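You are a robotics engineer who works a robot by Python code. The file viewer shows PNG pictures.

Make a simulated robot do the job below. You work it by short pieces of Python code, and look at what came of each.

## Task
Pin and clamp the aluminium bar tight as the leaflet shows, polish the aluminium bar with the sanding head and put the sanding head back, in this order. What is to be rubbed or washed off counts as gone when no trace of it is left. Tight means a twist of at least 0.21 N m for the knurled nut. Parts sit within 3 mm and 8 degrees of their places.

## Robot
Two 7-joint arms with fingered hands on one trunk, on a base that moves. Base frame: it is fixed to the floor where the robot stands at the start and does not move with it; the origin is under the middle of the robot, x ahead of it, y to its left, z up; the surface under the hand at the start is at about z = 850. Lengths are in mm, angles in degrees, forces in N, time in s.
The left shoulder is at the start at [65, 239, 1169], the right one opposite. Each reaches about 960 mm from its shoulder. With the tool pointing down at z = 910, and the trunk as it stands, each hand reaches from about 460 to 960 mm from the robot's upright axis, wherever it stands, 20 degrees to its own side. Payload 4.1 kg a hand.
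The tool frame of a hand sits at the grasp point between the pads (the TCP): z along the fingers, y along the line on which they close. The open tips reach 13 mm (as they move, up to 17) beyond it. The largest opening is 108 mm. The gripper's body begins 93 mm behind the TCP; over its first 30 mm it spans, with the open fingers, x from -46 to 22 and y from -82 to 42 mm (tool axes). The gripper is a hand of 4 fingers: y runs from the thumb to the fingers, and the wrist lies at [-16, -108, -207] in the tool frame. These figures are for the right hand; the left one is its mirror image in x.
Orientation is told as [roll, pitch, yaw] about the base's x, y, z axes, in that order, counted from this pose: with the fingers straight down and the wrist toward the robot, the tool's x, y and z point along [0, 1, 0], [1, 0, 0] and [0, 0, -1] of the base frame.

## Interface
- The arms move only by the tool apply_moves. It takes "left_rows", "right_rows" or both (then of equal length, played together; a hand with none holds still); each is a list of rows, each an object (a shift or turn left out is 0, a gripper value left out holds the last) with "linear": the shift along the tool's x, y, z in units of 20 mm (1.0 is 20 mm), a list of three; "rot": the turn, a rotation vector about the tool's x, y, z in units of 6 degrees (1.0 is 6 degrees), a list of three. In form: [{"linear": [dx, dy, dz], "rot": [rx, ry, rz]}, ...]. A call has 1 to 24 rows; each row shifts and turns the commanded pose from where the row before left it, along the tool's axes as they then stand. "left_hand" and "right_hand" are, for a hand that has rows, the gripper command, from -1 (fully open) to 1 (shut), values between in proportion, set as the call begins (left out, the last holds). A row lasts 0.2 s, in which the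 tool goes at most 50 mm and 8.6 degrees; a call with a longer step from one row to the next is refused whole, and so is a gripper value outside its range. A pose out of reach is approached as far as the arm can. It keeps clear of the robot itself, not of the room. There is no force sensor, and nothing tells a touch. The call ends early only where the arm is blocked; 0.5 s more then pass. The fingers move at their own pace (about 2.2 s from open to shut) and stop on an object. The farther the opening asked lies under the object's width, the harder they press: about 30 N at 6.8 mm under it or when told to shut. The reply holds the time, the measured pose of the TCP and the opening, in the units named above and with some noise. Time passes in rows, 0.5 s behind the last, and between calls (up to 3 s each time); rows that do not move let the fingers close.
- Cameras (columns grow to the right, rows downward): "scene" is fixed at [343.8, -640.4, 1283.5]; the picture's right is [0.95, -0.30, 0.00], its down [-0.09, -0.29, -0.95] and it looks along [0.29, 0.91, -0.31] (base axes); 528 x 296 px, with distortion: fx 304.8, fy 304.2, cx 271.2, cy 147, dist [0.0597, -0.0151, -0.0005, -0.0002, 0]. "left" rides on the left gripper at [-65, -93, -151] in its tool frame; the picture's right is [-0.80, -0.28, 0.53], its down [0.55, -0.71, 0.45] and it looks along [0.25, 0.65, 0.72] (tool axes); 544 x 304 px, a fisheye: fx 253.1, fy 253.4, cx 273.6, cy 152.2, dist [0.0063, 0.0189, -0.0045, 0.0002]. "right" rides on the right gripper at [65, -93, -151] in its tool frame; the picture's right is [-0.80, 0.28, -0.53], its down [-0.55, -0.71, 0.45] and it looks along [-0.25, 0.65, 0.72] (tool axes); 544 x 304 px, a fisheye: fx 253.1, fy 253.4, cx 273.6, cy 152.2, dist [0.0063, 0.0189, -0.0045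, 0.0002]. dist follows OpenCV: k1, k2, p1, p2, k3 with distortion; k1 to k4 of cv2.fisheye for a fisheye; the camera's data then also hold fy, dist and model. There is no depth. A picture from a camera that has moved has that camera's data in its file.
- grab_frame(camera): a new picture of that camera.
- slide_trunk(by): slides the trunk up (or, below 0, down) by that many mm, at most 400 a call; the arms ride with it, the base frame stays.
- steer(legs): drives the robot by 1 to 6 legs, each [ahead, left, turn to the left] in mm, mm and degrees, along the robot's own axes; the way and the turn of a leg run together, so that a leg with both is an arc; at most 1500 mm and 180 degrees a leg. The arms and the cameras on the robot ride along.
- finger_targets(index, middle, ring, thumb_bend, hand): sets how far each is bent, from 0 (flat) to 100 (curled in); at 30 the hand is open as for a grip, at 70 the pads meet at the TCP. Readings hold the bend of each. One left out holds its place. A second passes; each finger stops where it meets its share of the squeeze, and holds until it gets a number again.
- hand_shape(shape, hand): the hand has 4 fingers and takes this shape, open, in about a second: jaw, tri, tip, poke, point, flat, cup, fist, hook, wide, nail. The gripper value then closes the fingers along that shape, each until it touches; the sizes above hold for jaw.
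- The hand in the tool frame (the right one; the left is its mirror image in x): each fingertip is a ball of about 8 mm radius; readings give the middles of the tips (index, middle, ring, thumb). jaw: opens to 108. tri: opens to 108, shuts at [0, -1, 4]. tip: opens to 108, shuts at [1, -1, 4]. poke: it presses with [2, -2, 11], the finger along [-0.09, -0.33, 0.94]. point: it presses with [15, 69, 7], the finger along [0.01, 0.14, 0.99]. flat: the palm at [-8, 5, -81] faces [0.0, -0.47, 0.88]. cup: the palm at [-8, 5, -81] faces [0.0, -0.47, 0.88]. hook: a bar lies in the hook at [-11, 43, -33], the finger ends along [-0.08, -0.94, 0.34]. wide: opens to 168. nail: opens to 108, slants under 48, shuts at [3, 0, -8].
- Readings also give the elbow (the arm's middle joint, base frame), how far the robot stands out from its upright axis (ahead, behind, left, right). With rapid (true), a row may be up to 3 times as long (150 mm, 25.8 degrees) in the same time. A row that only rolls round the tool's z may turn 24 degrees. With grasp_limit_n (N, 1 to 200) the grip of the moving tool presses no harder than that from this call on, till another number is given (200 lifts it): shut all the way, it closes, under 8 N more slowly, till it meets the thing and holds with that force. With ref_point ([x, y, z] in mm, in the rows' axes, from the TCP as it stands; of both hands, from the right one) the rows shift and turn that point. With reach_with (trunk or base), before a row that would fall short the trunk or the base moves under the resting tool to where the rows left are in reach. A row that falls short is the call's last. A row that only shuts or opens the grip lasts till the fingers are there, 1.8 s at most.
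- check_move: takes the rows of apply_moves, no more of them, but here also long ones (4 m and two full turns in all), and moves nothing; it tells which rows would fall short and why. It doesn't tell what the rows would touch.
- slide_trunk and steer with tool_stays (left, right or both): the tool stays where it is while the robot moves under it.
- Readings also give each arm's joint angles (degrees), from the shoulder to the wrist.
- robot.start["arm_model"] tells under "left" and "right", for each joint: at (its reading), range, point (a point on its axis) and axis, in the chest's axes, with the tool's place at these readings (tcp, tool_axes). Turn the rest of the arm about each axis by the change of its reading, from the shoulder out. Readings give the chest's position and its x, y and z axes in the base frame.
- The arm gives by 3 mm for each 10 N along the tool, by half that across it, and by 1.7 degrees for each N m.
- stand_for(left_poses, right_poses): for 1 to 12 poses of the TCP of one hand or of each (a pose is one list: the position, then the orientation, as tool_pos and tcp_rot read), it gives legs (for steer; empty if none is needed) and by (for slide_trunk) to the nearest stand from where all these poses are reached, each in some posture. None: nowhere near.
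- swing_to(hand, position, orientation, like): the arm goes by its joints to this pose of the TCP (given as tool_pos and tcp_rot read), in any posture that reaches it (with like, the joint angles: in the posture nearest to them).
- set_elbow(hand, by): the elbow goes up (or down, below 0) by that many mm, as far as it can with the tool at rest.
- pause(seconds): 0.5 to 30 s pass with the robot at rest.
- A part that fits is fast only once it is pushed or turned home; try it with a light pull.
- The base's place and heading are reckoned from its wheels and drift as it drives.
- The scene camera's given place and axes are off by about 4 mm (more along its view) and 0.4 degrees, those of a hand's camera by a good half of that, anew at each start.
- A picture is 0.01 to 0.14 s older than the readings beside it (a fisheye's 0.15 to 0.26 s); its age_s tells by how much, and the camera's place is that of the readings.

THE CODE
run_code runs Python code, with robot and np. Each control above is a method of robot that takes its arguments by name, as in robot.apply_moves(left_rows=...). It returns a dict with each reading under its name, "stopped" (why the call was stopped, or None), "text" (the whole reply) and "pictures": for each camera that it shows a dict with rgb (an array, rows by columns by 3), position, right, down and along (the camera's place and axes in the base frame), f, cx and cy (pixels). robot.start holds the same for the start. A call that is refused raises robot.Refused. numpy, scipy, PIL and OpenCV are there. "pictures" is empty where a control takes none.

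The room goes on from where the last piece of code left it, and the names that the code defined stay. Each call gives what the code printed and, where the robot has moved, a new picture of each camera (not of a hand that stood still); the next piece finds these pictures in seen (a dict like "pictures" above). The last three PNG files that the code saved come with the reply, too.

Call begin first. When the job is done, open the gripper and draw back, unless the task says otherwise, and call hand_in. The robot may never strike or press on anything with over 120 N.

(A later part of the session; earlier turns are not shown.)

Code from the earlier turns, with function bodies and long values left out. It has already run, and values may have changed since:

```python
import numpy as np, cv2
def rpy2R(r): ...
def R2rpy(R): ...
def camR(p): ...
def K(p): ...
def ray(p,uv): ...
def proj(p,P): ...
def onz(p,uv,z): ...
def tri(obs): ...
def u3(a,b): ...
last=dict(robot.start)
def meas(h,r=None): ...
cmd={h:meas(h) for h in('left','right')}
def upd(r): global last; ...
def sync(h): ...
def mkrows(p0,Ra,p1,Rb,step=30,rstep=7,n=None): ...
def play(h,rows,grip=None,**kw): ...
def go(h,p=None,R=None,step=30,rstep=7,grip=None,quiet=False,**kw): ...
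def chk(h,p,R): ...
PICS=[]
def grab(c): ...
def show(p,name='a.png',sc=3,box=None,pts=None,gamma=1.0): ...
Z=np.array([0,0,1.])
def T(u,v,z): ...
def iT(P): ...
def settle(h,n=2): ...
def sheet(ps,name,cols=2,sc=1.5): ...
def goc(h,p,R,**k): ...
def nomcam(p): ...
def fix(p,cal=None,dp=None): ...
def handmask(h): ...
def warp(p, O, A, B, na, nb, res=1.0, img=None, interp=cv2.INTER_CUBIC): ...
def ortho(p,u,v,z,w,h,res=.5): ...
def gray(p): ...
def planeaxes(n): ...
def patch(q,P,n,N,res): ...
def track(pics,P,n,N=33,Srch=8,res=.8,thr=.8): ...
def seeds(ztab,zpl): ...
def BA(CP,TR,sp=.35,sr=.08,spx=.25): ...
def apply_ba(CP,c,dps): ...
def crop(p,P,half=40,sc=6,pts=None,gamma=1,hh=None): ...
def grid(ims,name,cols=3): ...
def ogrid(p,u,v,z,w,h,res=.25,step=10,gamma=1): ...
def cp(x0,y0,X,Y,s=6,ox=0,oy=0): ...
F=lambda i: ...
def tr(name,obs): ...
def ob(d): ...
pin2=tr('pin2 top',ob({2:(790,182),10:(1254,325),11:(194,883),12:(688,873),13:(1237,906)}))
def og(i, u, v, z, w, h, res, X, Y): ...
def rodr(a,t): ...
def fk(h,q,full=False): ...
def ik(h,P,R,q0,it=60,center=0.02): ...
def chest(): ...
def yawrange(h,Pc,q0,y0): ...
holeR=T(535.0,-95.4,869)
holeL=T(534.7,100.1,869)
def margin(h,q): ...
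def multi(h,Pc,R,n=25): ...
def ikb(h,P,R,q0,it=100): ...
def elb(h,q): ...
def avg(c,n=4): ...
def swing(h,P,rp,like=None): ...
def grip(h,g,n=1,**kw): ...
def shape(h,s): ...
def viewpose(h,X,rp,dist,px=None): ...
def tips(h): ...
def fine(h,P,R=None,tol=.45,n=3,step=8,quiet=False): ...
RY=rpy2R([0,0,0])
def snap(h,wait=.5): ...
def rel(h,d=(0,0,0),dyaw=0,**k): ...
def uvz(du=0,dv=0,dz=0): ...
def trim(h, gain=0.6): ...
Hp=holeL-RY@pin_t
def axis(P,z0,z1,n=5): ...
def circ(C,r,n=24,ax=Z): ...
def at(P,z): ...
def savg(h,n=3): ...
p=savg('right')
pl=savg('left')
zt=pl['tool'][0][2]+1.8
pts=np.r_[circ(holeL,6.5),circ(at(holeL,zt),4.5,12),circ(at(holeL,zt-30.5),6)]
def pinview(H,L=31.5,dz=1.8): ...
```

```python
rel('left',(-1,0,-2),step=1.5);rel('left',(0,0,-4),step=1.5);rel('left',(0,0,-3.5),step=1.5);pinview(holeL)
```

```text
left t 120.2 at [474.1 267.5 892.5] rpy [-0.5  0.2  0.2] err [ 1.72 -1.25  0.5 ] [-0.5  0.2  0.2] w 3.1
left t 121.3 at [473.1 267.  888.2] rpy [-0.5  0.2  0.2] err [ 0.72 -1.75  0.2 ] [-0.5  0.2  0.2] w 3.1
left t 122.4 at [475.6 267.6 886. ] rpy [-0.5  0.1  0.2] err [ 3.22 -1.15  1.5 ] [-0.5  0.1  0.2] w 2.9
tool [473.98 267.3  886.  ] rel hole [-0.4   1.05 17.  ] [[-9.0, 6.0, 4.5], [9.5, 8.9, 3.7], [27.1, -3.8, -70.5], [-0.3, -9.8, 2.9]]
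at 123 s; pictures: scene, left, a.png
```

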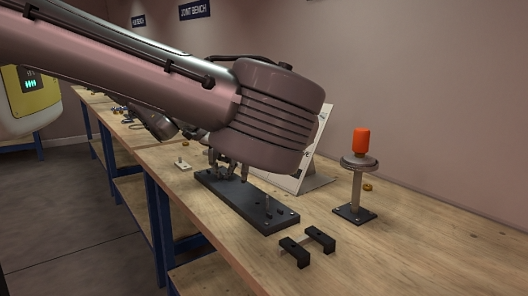

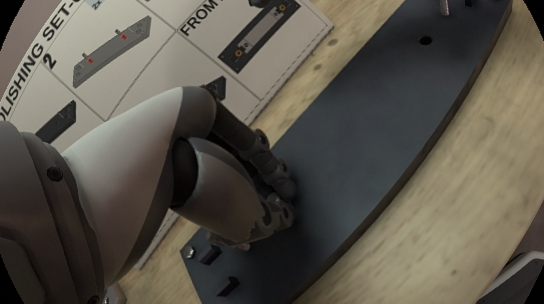

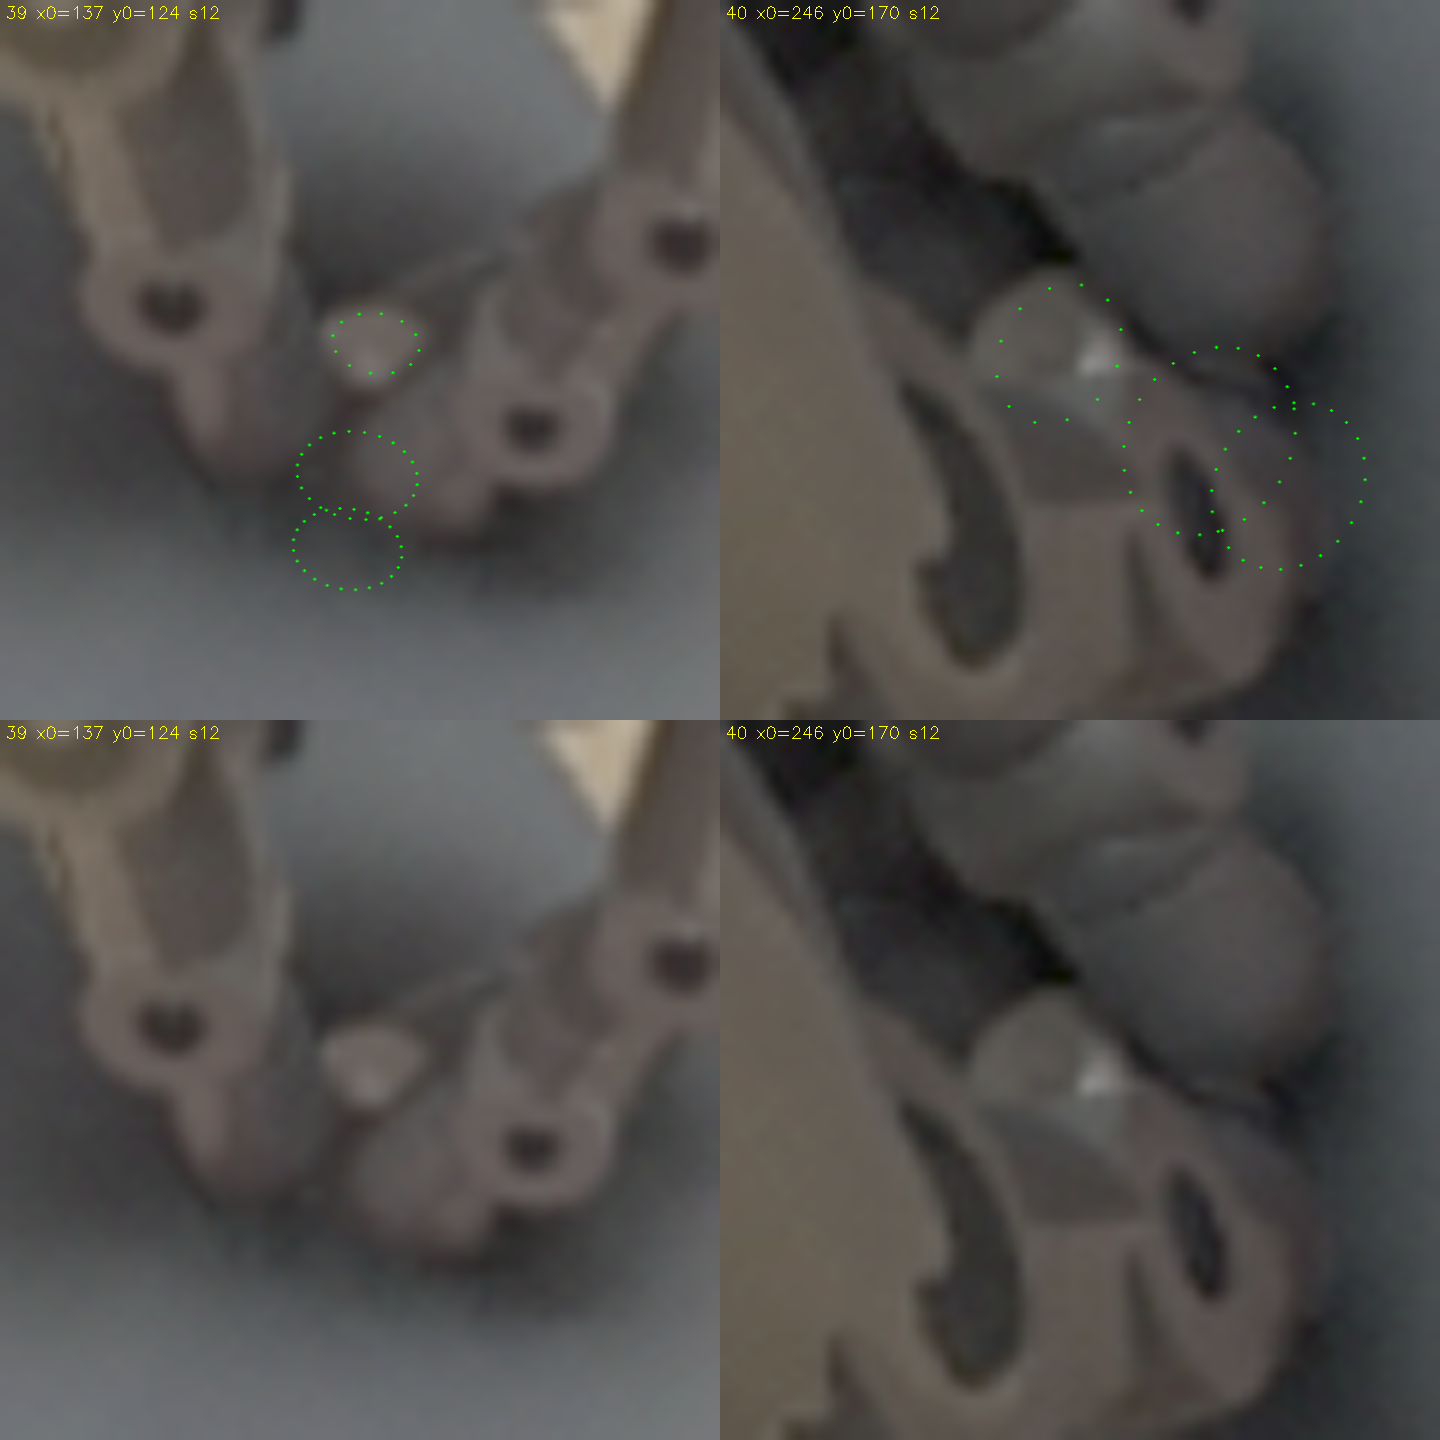

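```python
rel('left',(0,0,-2),step=1)
grip('left',.5);rel('left',(0,0,30),step=8);rel('left',(0,25,25))
p=savg('right',2);pl=savg('left',2)
def zl(H,zs,r=4.5): return np.concatenate([circ(at(H,z),r,12) for z in zs])
pts=np.r_[circ(holeL,6.5),zl(holeL,[885])]
grid([crop(p,holeL+10*Z,25,12,pts,gamma=.55),crop(pl,holeL+10*Z,25,12,pts,gamma=.55)],'a.png',2)
```

```text
left t 124.3 at [473.7 267.4 885.5] rpy [-0.4  0.   0.2] err [ 1.32 -1.35  3.  ] [-0.4 -0.   0.2] w 3.3
left g 0.5 w 33.3 bend [56.0, 59.0, 95.0, 58.0] tips [[-8.8, 25.6, 3.8], [9.8, 22.9, 4.2], [27.2, -7.5, -59.3], [1.8, -24.6, 2.2]] pos [473.2, 267.4, 885.3]
left t 127.5 at [473.8 267.9 913.2] rpy [-0.3  0.2  0.2] err [ 1.42 -0.85  0.7 ] [-0.3  0.2  0.2] w 27.5
left t 128.2 at [472.9 291.9 938.2] rpy [-0.4  0.1  0.2] err [ 0.52 -1.85  0.7 ] [-0.4  0.1  0.2] w 27.5
at 129 s; pictures: scene, left, a.png
```

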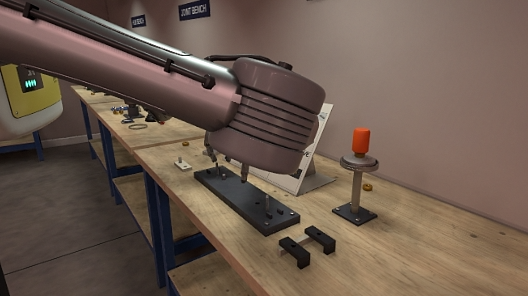

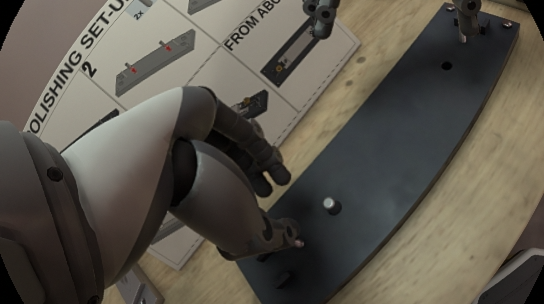

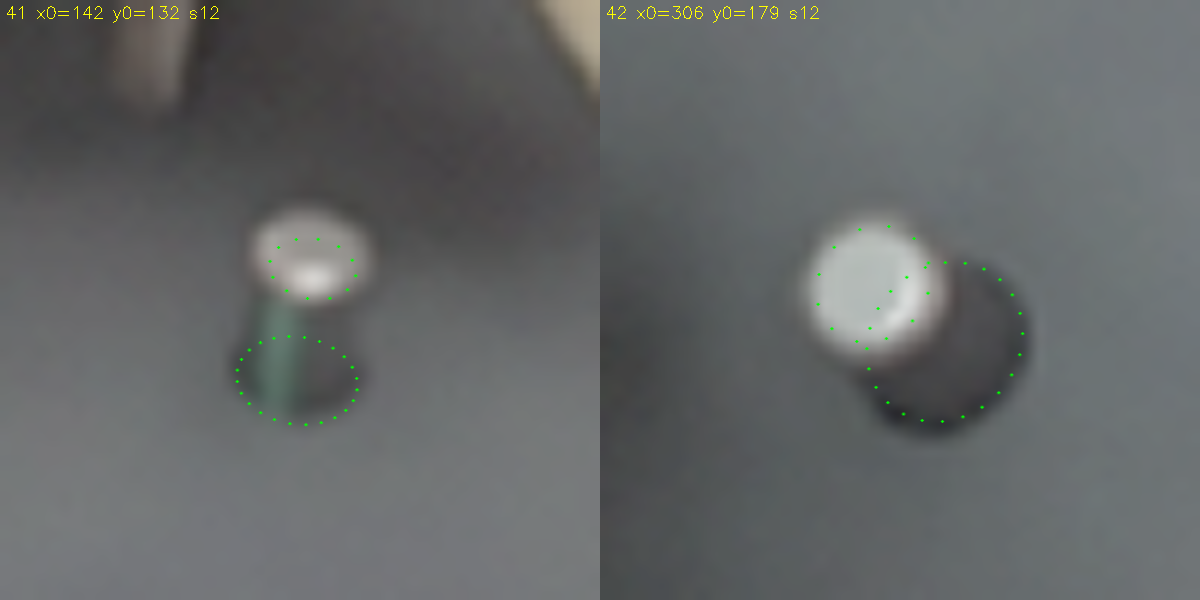

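```python
ims=[]
for i,H in((4,holeR),(5,holeR),(6,holeR),(2,holeL),(15,holeL),(14,holeL)):
    ims.append(crop(PICS[i],H,10,24,np.r_[circ(H,6.5,36),circ(H-12*Z,6.5,36)],gamma=.55))
grid(ims,'a.png',3)
rel('left',(0,0,32))
Gp=pin2-RY@np.array([-.3,1.0,0]);Gp[2]=880.5
go('left',at(Gp,970),RY);trim('left');go('left',at(Gp,910),RY,step=15);trim('left')
goc('right',T(505,150,972),[12,-12,55])
go('left',at(Gp,895),RY,step=8);trim('left',.5);go('left',Gp,RY,step=5)
p=snap('right');pl=snap('left',0);print(pl['tool'][0]-Gp)
grid([crop(p,pin2,45,8,np.r_[tips('left'),[pin2]],gamma=.7),crop(pl,pin2,45,8,np.r_[tips('left'),[pin2]],gamma=.7)],'b.png',2)
```

```text
left t 130.0 at [473.4 292.  970.7] rpy [-0.4  0.1  0.2] err [ 1.02 -1.75  1.2 ] [-0.4  0.1  0.2] w 27.5
left t 132.1 at [342.5 490.4 967.1] rpy [-0.3 -0.3  0. ] err [-0.45 -3.47 -2.9 ] [-0.3 -0.3 -0. ] w 27.5
left t 133.8 at [343.5 494.8 910.9] rpy [-0.3 -0.2  0.1] err [0.55 0.93 0.9 ] [-0.3 -0.2  0.1] w 27.5
right t 135.8 at [430.9 302.7 970. ] rpy [ 11.9 -11.9  54.8] err [ 0.65 -1.29 -2.  ] [-0.14 -0.02 -0.22] w 107.9
left t 136.7 at [342.6 494.3 896.1] rpy [-0.2  0.3  0.1] err [-0.35  0.43  1.1 ] [-0.2  0.3  0.1] w 27.5
left t 138.4 at [343.1 493.4 880.2] rpy [0.2 0.3 0.1] err [ 0.15 -0.47 -0.3 ] [0.2 0.3 0.1] w 27.5
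[ 0.38 -0.49 -0.4 ]
at 139 s; pictures: scene, right, left, a.png, b.png
```

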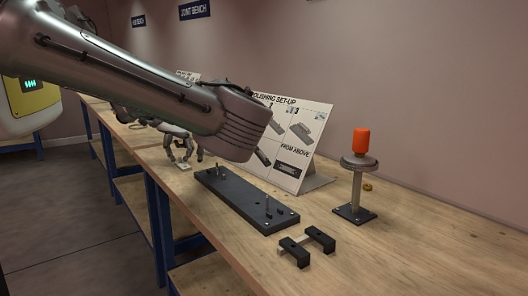

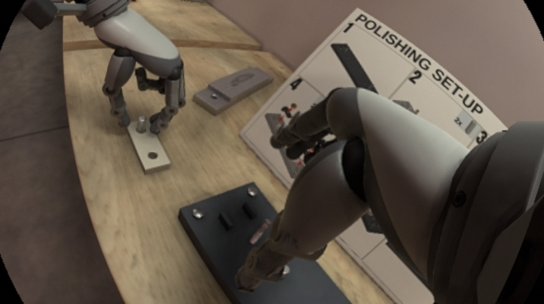

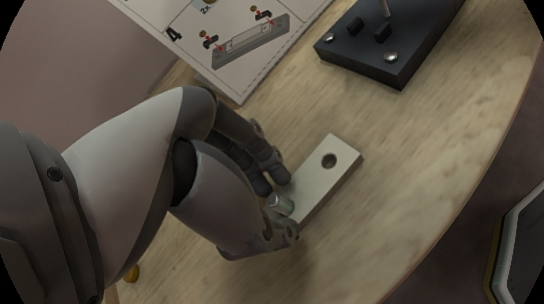

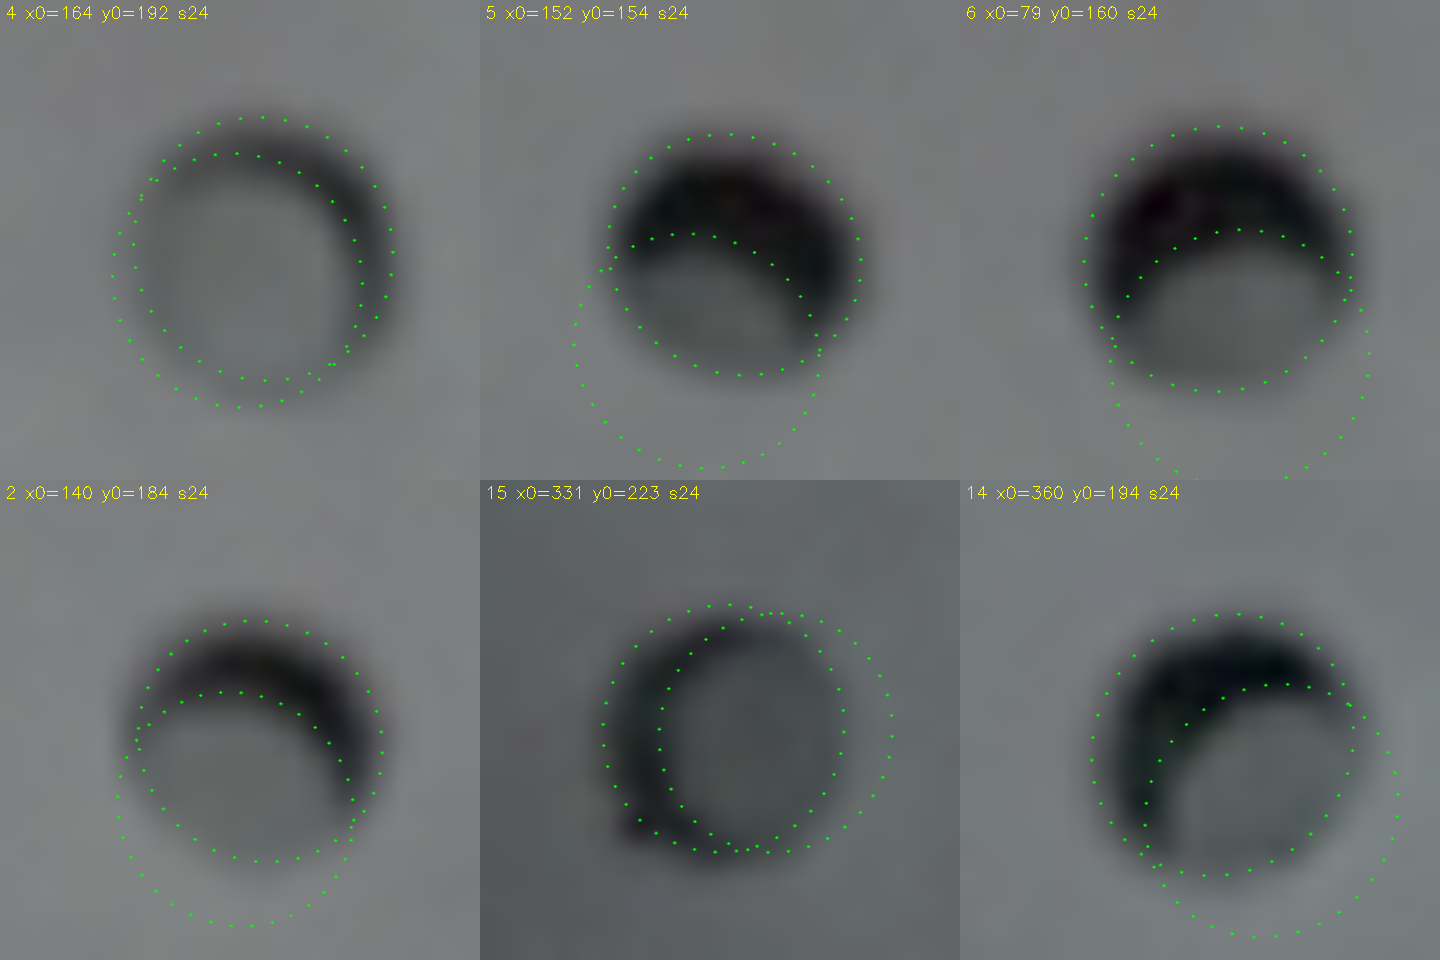

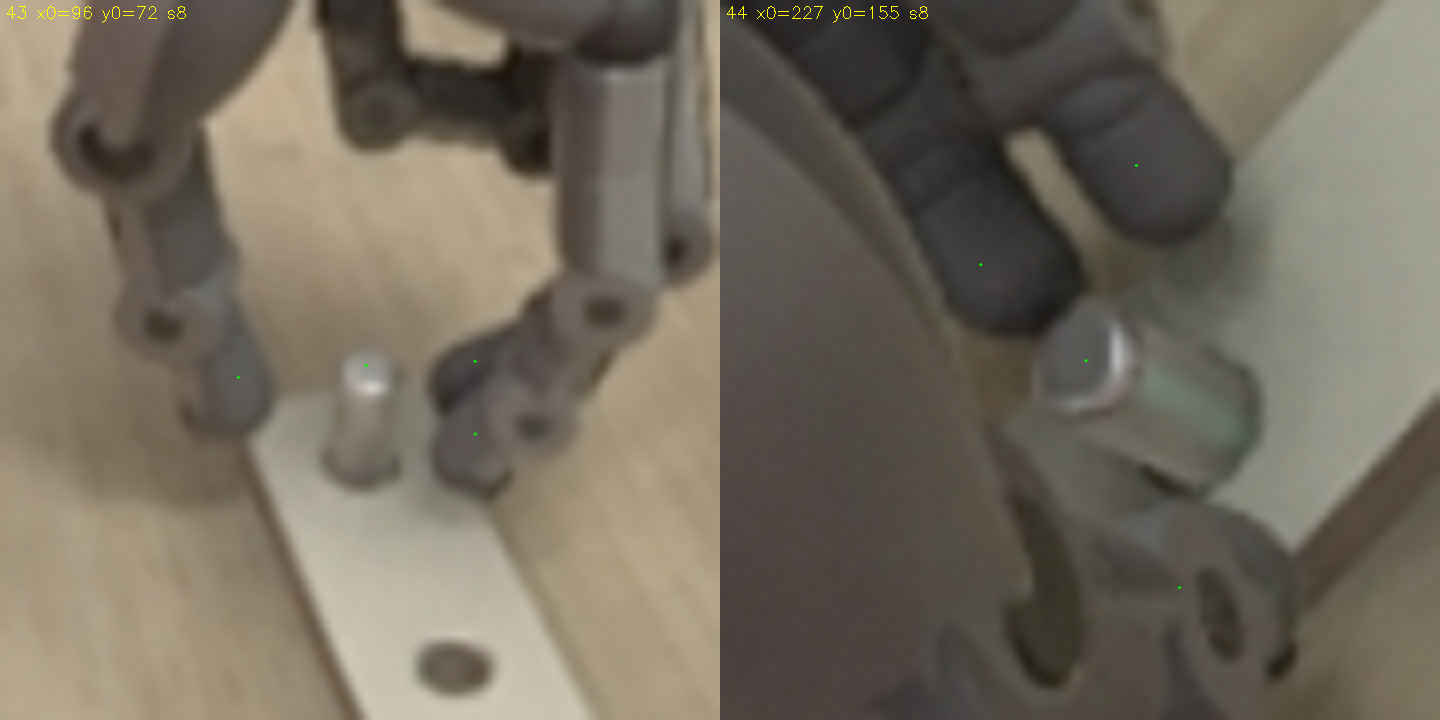

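```python
grip('left',1,grasp_limit_n=8);grip('left',1,n=3)
rel('left',(0,0,12),step=3);rel('left',(0,0,20),step=6)
p=snap('right');pl=snap('left',0);print(last['left_fingertips'])
grid([crop(p,pin2+10*Z,45,8,np.r_[tips('left'),[pin2]],gamma=.7),crop(pl,pin2+20*Z,45,8,np.r_[tips('left'),[pin2]],gamma=.7)],'a.png',2)
for y in(0,-20,15): print(y,chk('left',at(holeR,900),[0,0,y])[:120])
for rp in([15,-15,55],[10,-15,45]):
    P=T(545,-235,965);print(chk('right',P,rp)[:150])
```

```text
left g 1 w 5.0 bend [70.0, 69.0, 98.0, 67.0] tips [[-8.9, 7.3, 4.6], [9.0, 8.6, 3.8], [27.1, -6.1, -63.8], [-1.0, -11.5, 3.5]] pos [343.3, 493.7, 880.0]
left g 1 w 6.0 bend [70.0, 69.0, 100.0, 66.0] tips [[-8.9, 7.3, 4.6], [9.0, 8.6, 3.8], [27.4, -4.7, -70.2], [-1.0, -11.5, 3.5]] pos [343.4, 493.5, 880.1]
left t 143.0 at [341.9 493.7 892.5] rpy [0.2 0.2 0.1] err [-1.05 -0.17  0.  ] [0.2 0.2 0.1] w 6.0
left t 144.3 at [342.7 493.1 912.1] rpy [0.2 0.2 0.1] err [-0.25 -0.77 -0.4 ] [0.2 0.2 0.1] w 6.1
[[-8.9, 7.3, 4.6], [9.8, 8.3, 3.5], [27.4, -4.7, -70.2], [-1.6, -11.3, 3.3]]
0 left hand would fall short: row 5, 6, 7, 8 (row 5: the arm would meet the other arm; short by 17.0 mm and 0.0 degrees; t
-20 left hand would fall short: row 5, 6, 7, 8 (row 5: the arm would meet the other arm; short by 15.0 mm and 1.0 degrees; t
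15 left hand would fall short: row 5, 6, 7, 8 (row 5: the arm would meet the other arm; short by 36.0 mm and 1.0 degrees; t
every row is in reach
right fingertips at the last pose, as now bent (base frame): [[618.0, 6.0, 980.0], [634.0, -3.0, 975.0], [650.0, -14.0, 975.0], 
every row is in reach
right fingertips at the last pose, as now bent (base frame): [[627.0, 0.0, 979.0], [642.0, -12.0, 976.0], [655.0, -25.0, 977.0],
at 145 s; pictures: scene, left, a.png
```

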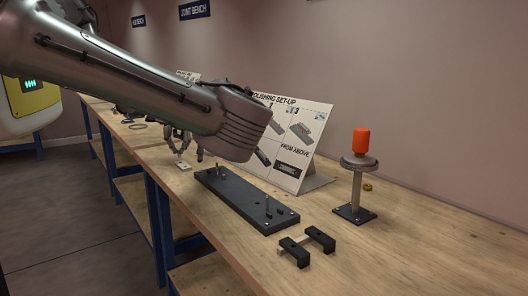

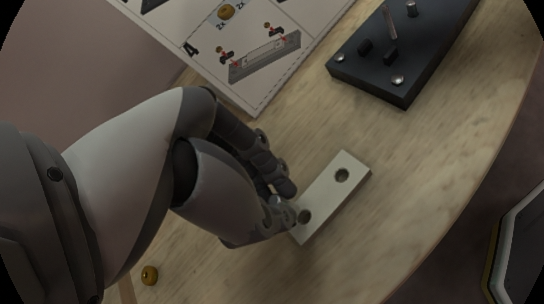

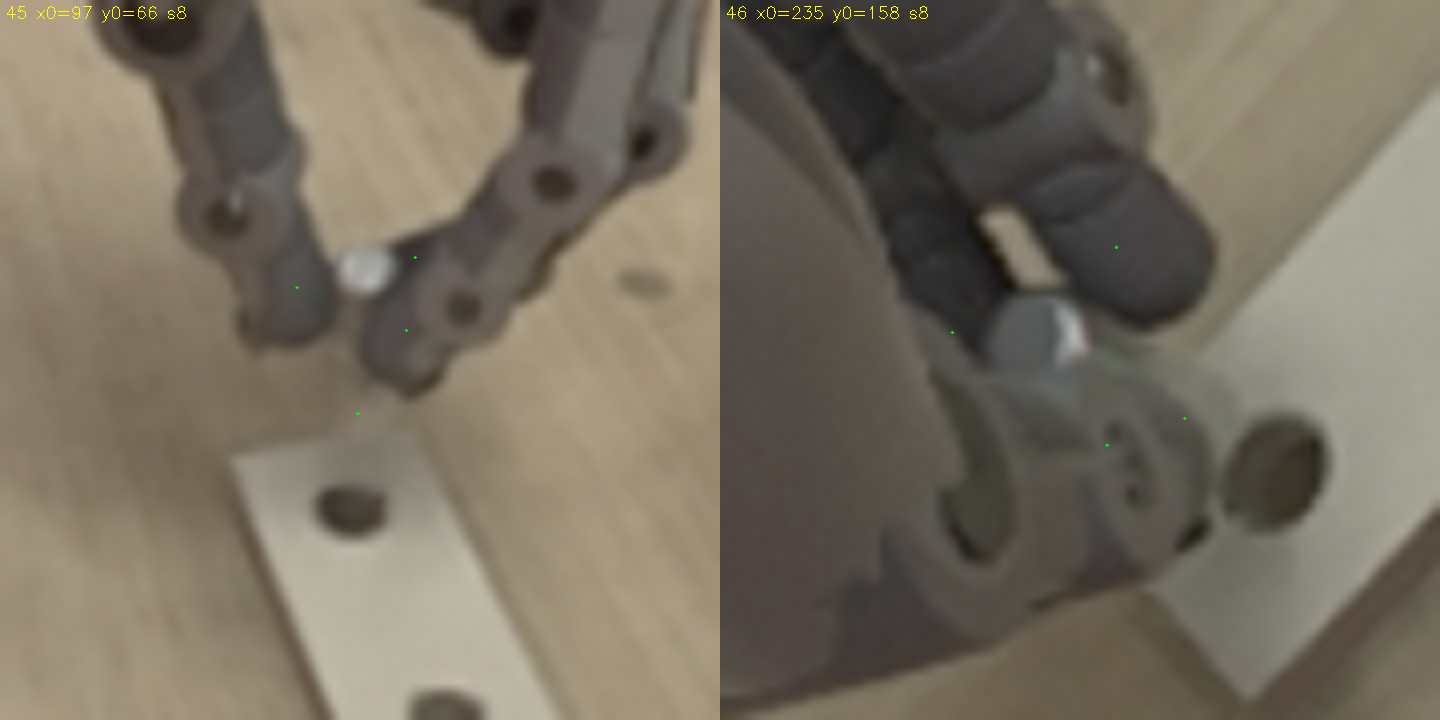

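```python
rel('right',(0,0,20));goc('right',T(535,-235,985),[10,-15,45]);goc('right',T(535,-235,965),[10,-15,45]);print(last['right_elbow'],last['right_joint angles'])
rel('left',(0,0,65))
Hp=at(holeR+np.array([0,1.,0]),977)
if goc('left',Hp,RY,step=25):
    trim('left');go('left',at(Hp,925),step=15);trim('left',.5);go('left',at(Hp,907),step=6)
    print(last['left_joint angles'],last['left_elbow']);pinview(holeR,32)
```

```text
right t 145.5 at [430.5 304.3 991.8] rpy [ 11.9 -12.   54.8] err [ 0.25  0.31 -0.2 ] [-0.06 -0.08 -0.22] w 107.9
right t 149.4 at [581.2 -51.1 984.7] rpy [  9.8 -14.8  44.9] err [-0.9  -0.03 -0.3 ] [-0.28  0.   -0.15] w 107.9
right t 150.1 at [580.6 -50.8 965.1] rpy [  9.9 -14.8  44.9] err [-1.5   0.27  0.1 ] [-0.21  0.07 -0.13] w 107.9
[378.2, -475.4, 1264.6] [61.6, 54.3, -80.5, 99.0, -115.7, 18.4, -154.9]
left t 151.3 at [343.1 492.1 977. ] rpy [0.2 0.2 0.1] err [ 0.15 -1.77 -0.5 ] [0.2 0.2 0.1] w 4.1
left t 156.6 at [536.3  80.8 976.3] rpy [0.1 0.2 0.1] err [-1.04 -1.36 -0.7 ] [0.1 0.2 0.1] w 2.9
left t 158.1 at [538.6  82.5 923.4] rpy [0.1 0.2 0.1] err [ 1.26  0.34 -1.6 ] [0.04 0.08 0.04] w 2.6
left t 159.3 at [537.4  82.6 906.2] rpy [0.1 0.2 0.1] err [ 0.06  0.44 -0.8 ] [0.02 0.04 0.02] w 2.6
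[60.7, 43.1, -98.9, 121.2, 16.0, -78.9, 110.0] [397.8, 421.1, 1216.5]
tool [537.16  82.39 906.56] rel hole [-0.18  1.22 37.56] [[-9.2, 6.7, 4.2], [8.5, 7.5, 4.0], [27.3, -4.1, -70.6], [0.1, -11.7, 3.2]]
at 160 s; pictures: scene, right, left, a.png
```

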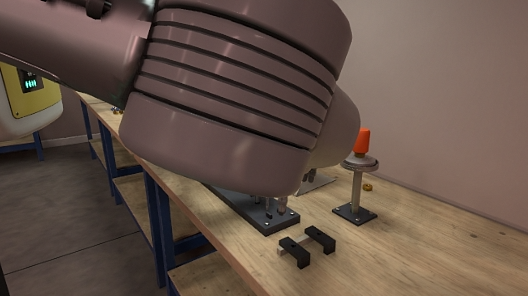

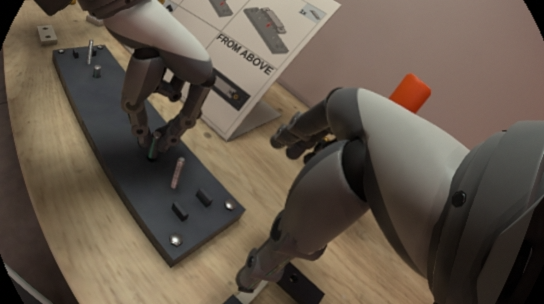

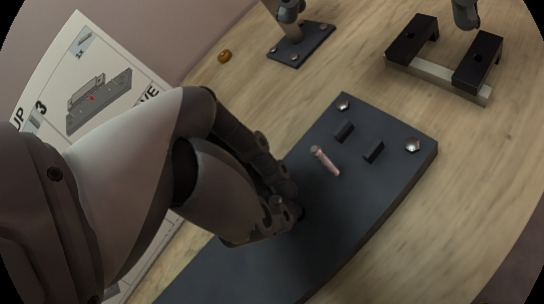

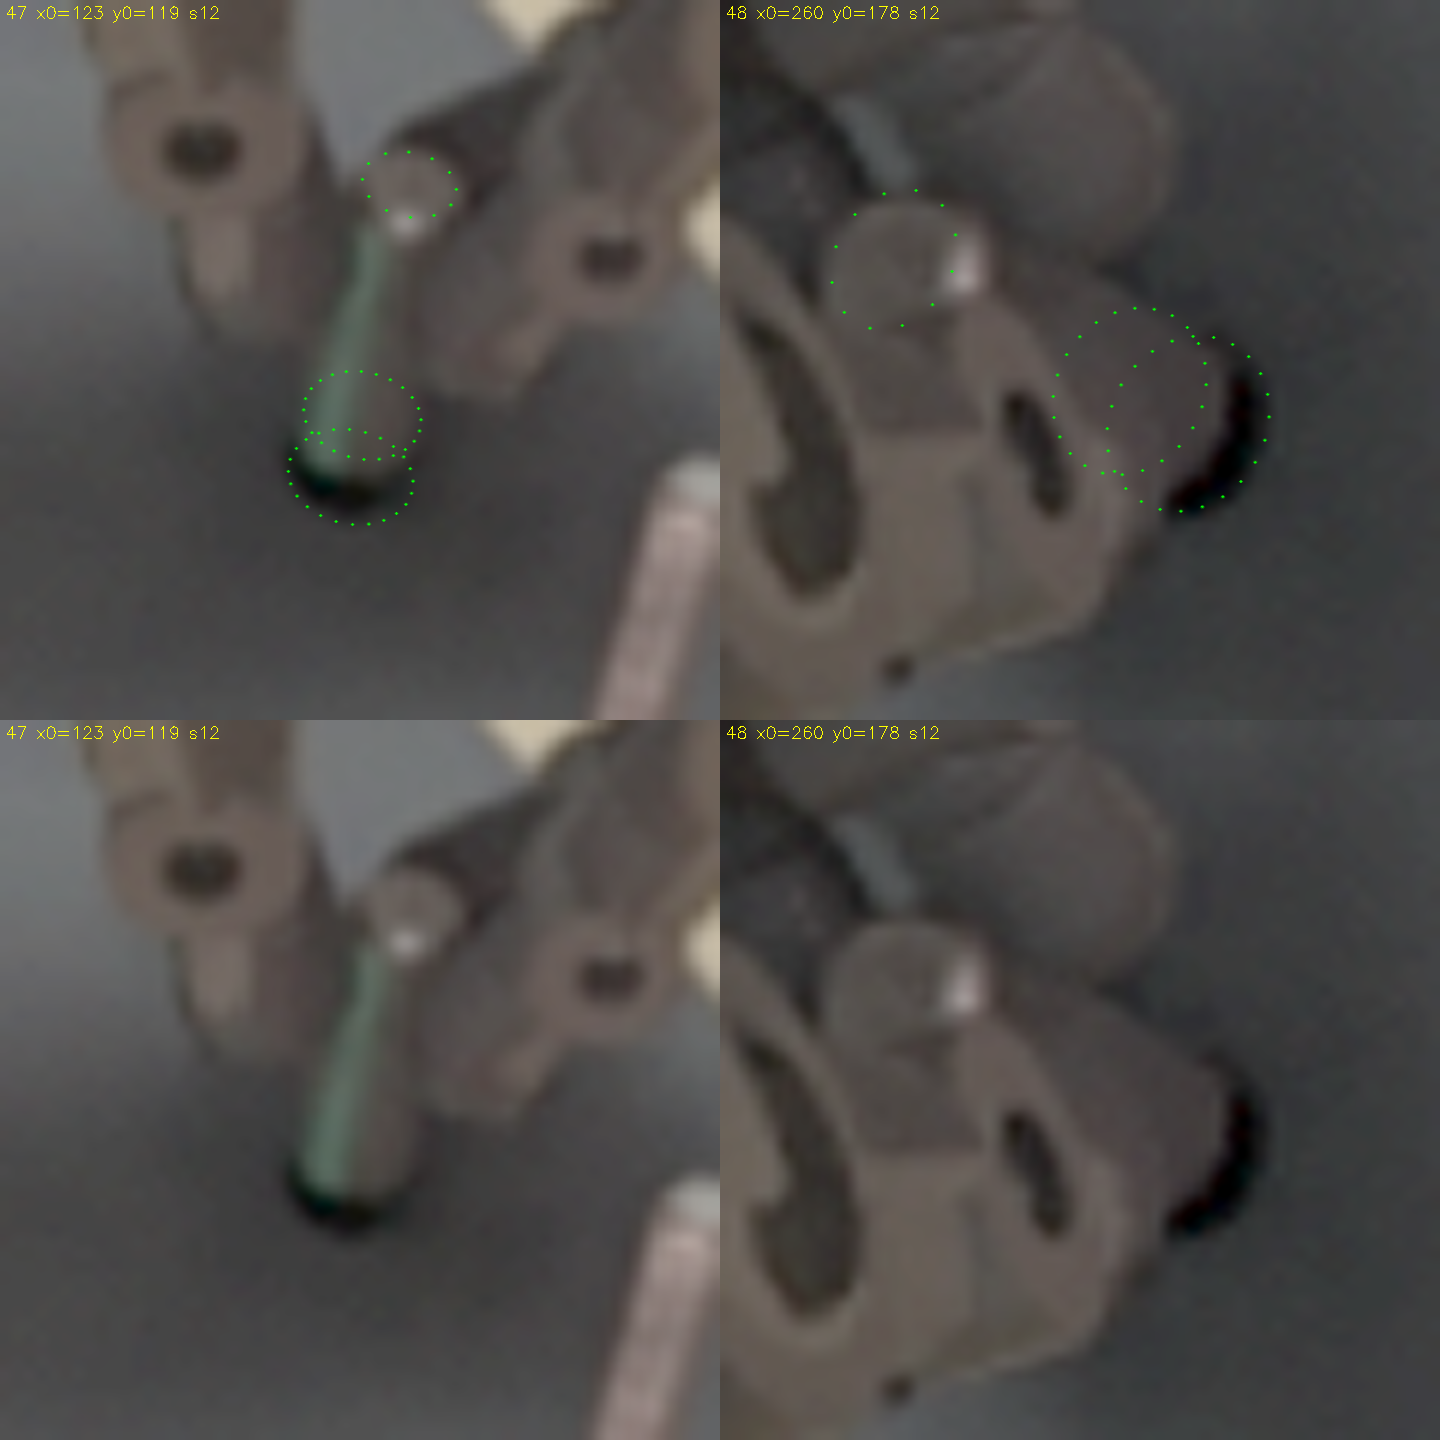

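```python
rel('left',(-.4,.4,-2));rel('left',(0,0,-9),step=1.5);pinview(holeR,33)
```

```text
left t 161.1 at [537.6  82.4 905.1] rpy [0.  0.2 0.1] err [ 0.66 -0.16  0.1 ] [-0.08  0.04  0.02] w 2.0
left t 162.8 at [538.2  82.1 895.9] rpy [0.1 0.2 0.1] err [ 1.26 -0.46 -0.1 ] [0.02 0.04 0.02] w 1.8
tool [538.06  82.45 895.97] rel hole [ 0.72  1.29 26.97] [[-9.2, 6.7, 4.2], [8.6, 8.2, 5.2], [27.3, -4.1, -70.6], [0.1, -11.7, 3.2]]
at 164 s; pictures: scene, left, a.png
```

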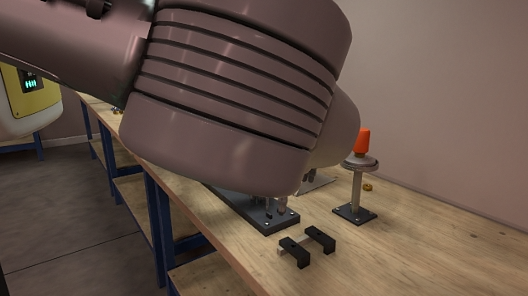

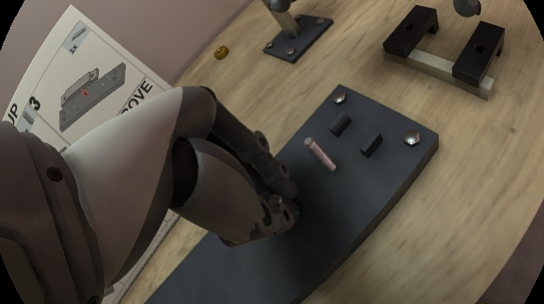

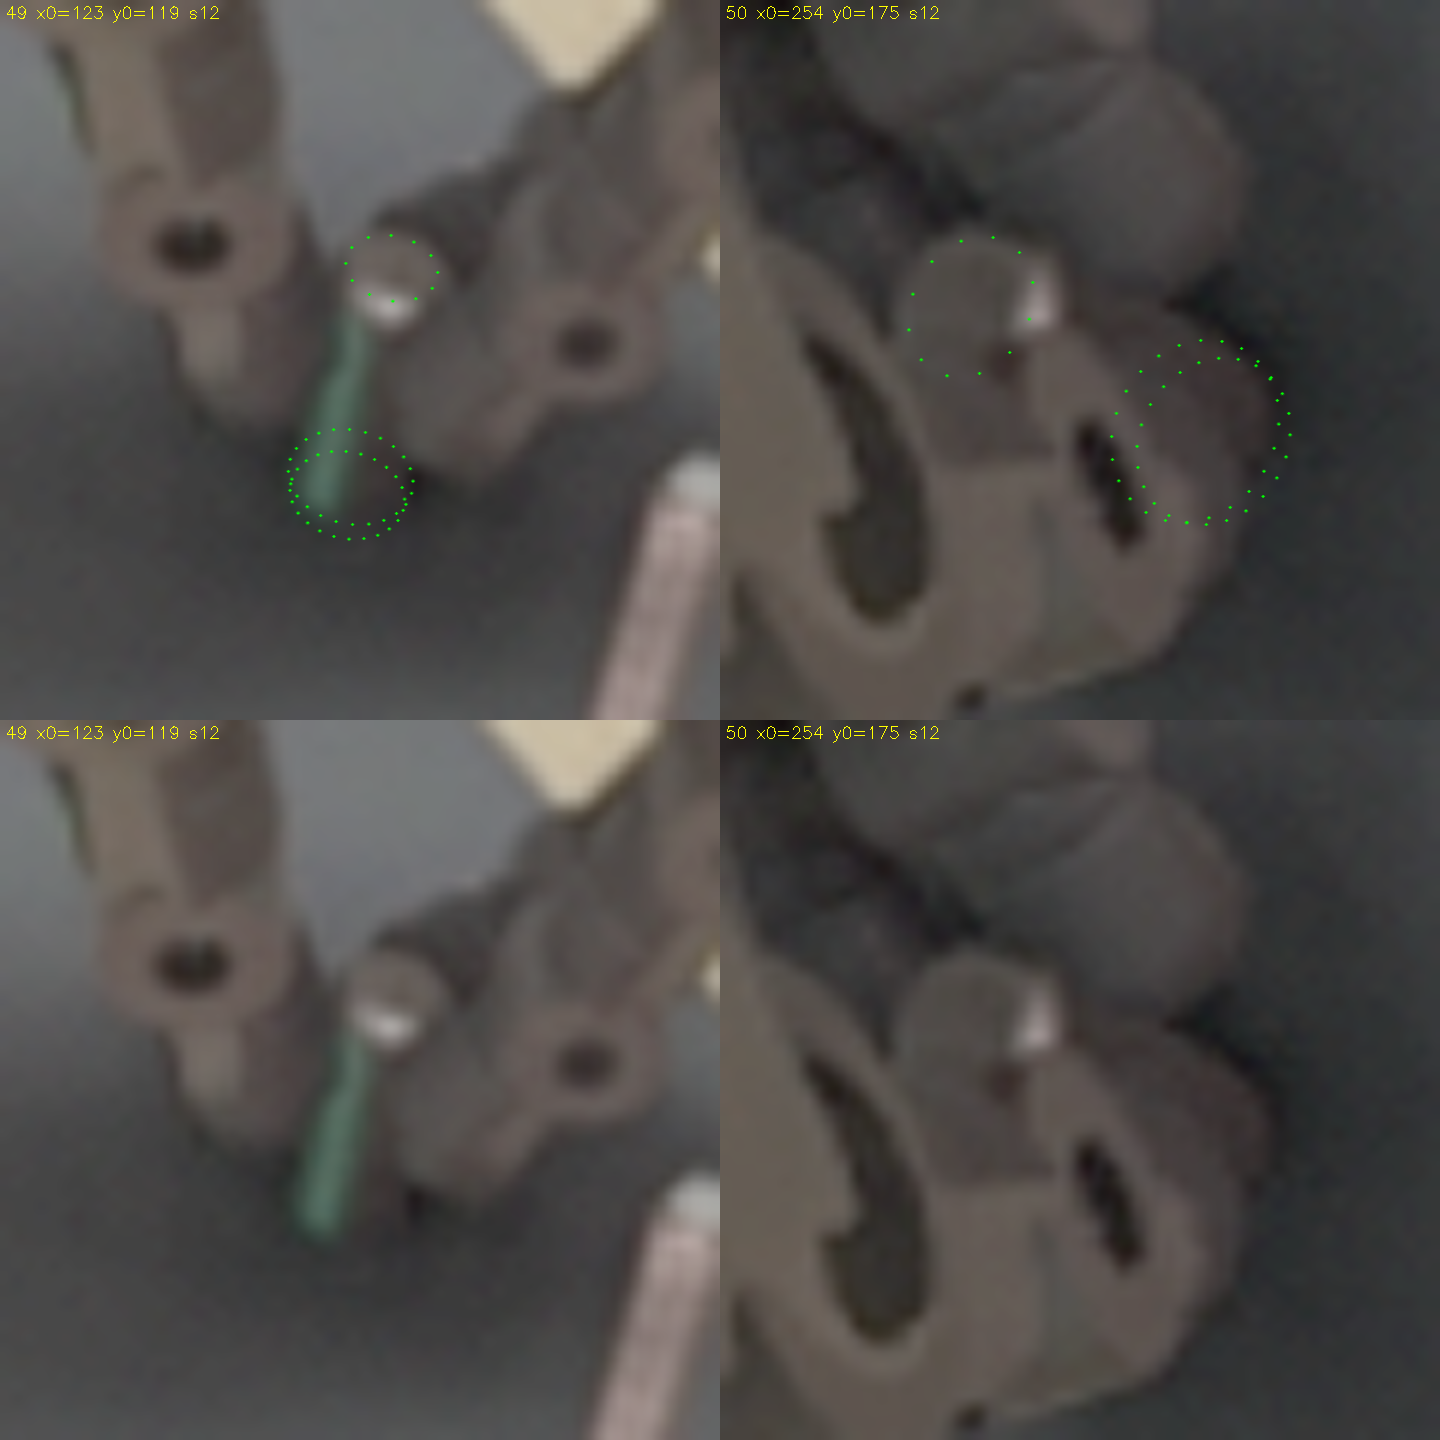

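```python
rel('left',(-.6,0,-3),step=1.5)
for i in range(5):
    rel('left',(0,0,-2.2),step=1.2)
    if meas('left')[0][2]-cmd['left'][0][2]>2.6: break
grip('left',.5);rel('left',(0,0,35),step=8);rel('left',uvz(0,40,25))
p=savg('right',2);pl=savg('left',2)
pts=np.r_[circ(holeR,6.5),zl(holeR,[887.5])]
grid([crop(p,holeR+10*Z,25,12,pts,gamma=.55),crop(pl,holeR+10*Z,25,12,pts,gamma=.55)],'a.png',2)
```

```text
left t 164.9 at [537.   83.2 892.6] rpy [0.1 0.2 0.1] err [ 0.66  0.64 -0.4 ] [0.02 0.04 0.02] w 0.9
left t 165.8 at [537.9  82.5 890.5] rpy [0.1 0.2 0.1] err [ 1.56 -0.06 -0.3 ] [0.02 0.04 0.02] w 1.2
left t 166.7 at [537.8  83.3 888.3] rpy [0.1 0.2 0.1] err [ 1.46  0.74 -0.3 ] [0.02 0.04 0.02] w 1.2
left t 167.6 at [537.3  82.1 885.9] rpy [0.1 0.1 0.1] err [ 0.96 -0.46 -0.5 ] [ 0.02 -0.06  0.02] w 1.2
left t 168.5 at [537.2  81.6 885. ] rpy [0.  0.1 0. ] err [ 0.86 -0.96  0.8 ] [-0.08 -0.06 -0.08] w 3.5
left t 169.4 at [537.   81.5 884.8] rpy [0.  0.1 0. ] err [ 0.66 -1.06  2.8 ] [-0.08 -0.06 -0.08] w 3.5
left g 0.5 w 33.0 bend [56.0, 58.0, 95.0, 58.0] tips [[-9.0, 25.3, 5.1], [10.1, 24.0, 3.7], [26.7, -7.2, -59.6], [2.4, -25.1, 3.8]] pos [535.0, 81.2, 884.7]
left t 172.5 at [535.5  82.3 916.9] rpy [-0.1  0.1  0.1] err [-0.84 -0.26 -0.1 ] [-0.18 -0.06  0.02] w 27.3
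left t 174.0 at [524.4 118.4 943. ] rpy [-0.1  0.1  0.1] err [ 0.88 -2.05  1.  ] [-0.18 -0.06  0.02] w 27.3
at 175 s; pictures: scene, left, a.png
```

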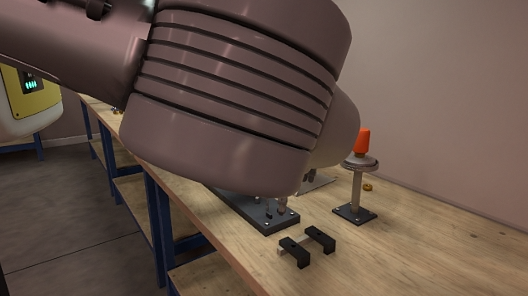

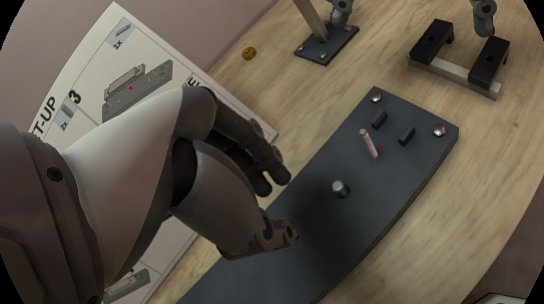

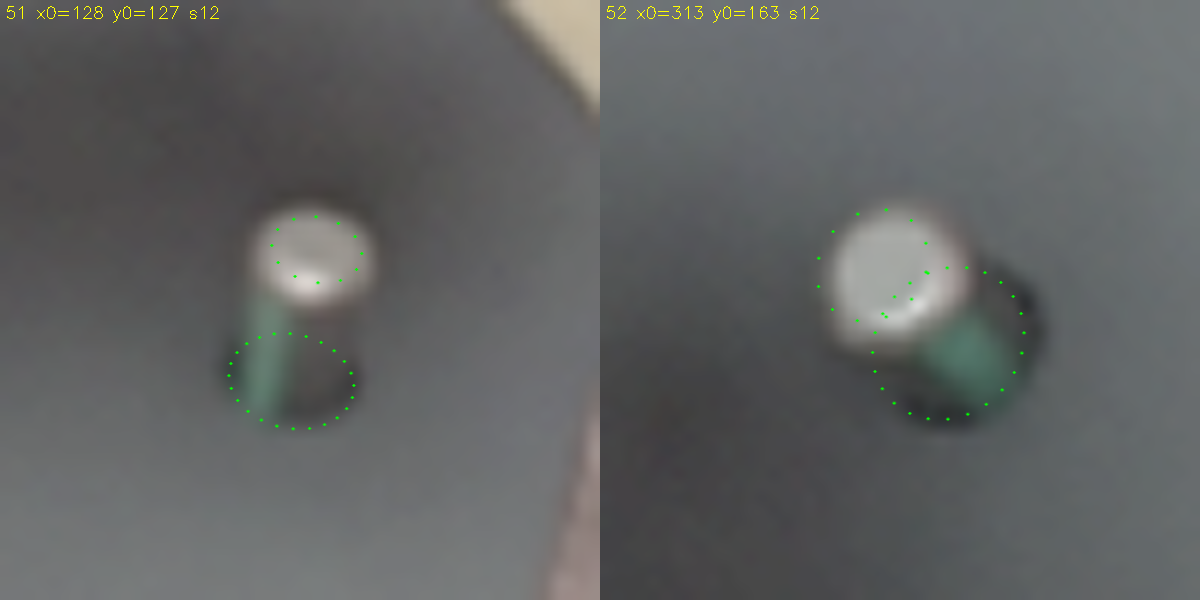

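```python
rel('left',(0,0,55));shape('left','jaw')
goc('left',T(540,300,1000),[0,0,-5])
goc('left',T(570,470,1000),[0,0,-30]);b1=snap('left')
goc('left',T(700,540,980),[0,0,-20]);b2=snap('left')
goc('left',T(730,470,970),[0,0,-48.4]);b3=snap('left')
print(last['left_joint angles'],last['left_elbow'])
sheet([b1,b2,b3],'a.png')
```

```text
left t 175.9 at [521.7 120.7 997.4] rpy [-0.1  0.   0.1] err [-1.82  0.25  0.4 ] [-0.18 -0.16  0.02] w 27.3
left jaw w 104.6 [[-7.6, 60.7, 3.5], [9.1, 60.3, 5.2], [28.4, 58.1, 1.3], [6.8, -58.1, 3.2]]
left t 180.4 at [415.8 456.9 999.3] rpy [ 0.1 -0.2 -5. ] err [ 0.49 -0.39 -0.7 ] [ 0.08 -0.21  0.  ] w 105.7
left t 184.9 at [388.9 628.8 998.5] rpy [  0.1  -0.2 -30.2] err [-0.32  0.86 -1.5 ] [-0.01 -0.22 -0.2 ] w 105.7
left t 187.0 at [489.6 734.8 979.7] rpy [ -0.3   0.  -20. ] err [-0.32 -1.12 -0.3 ] [-0.28  0.1   0.  ] w 105.7
left t 189.0 at [540.6 678.8 969.1] rpy [  0.1  -0.1 -48.7] err [-0.18 -0.44 -0.9 ] [-0.01 -0.14 -0.3 ] w 105.7
[20.3, 71.8, -12.1, 62.1, 106.6, -74.8, -70.5] [190.0, 593.0, 1232.3]
at 189 s; pictures: scene, left, a.png
```

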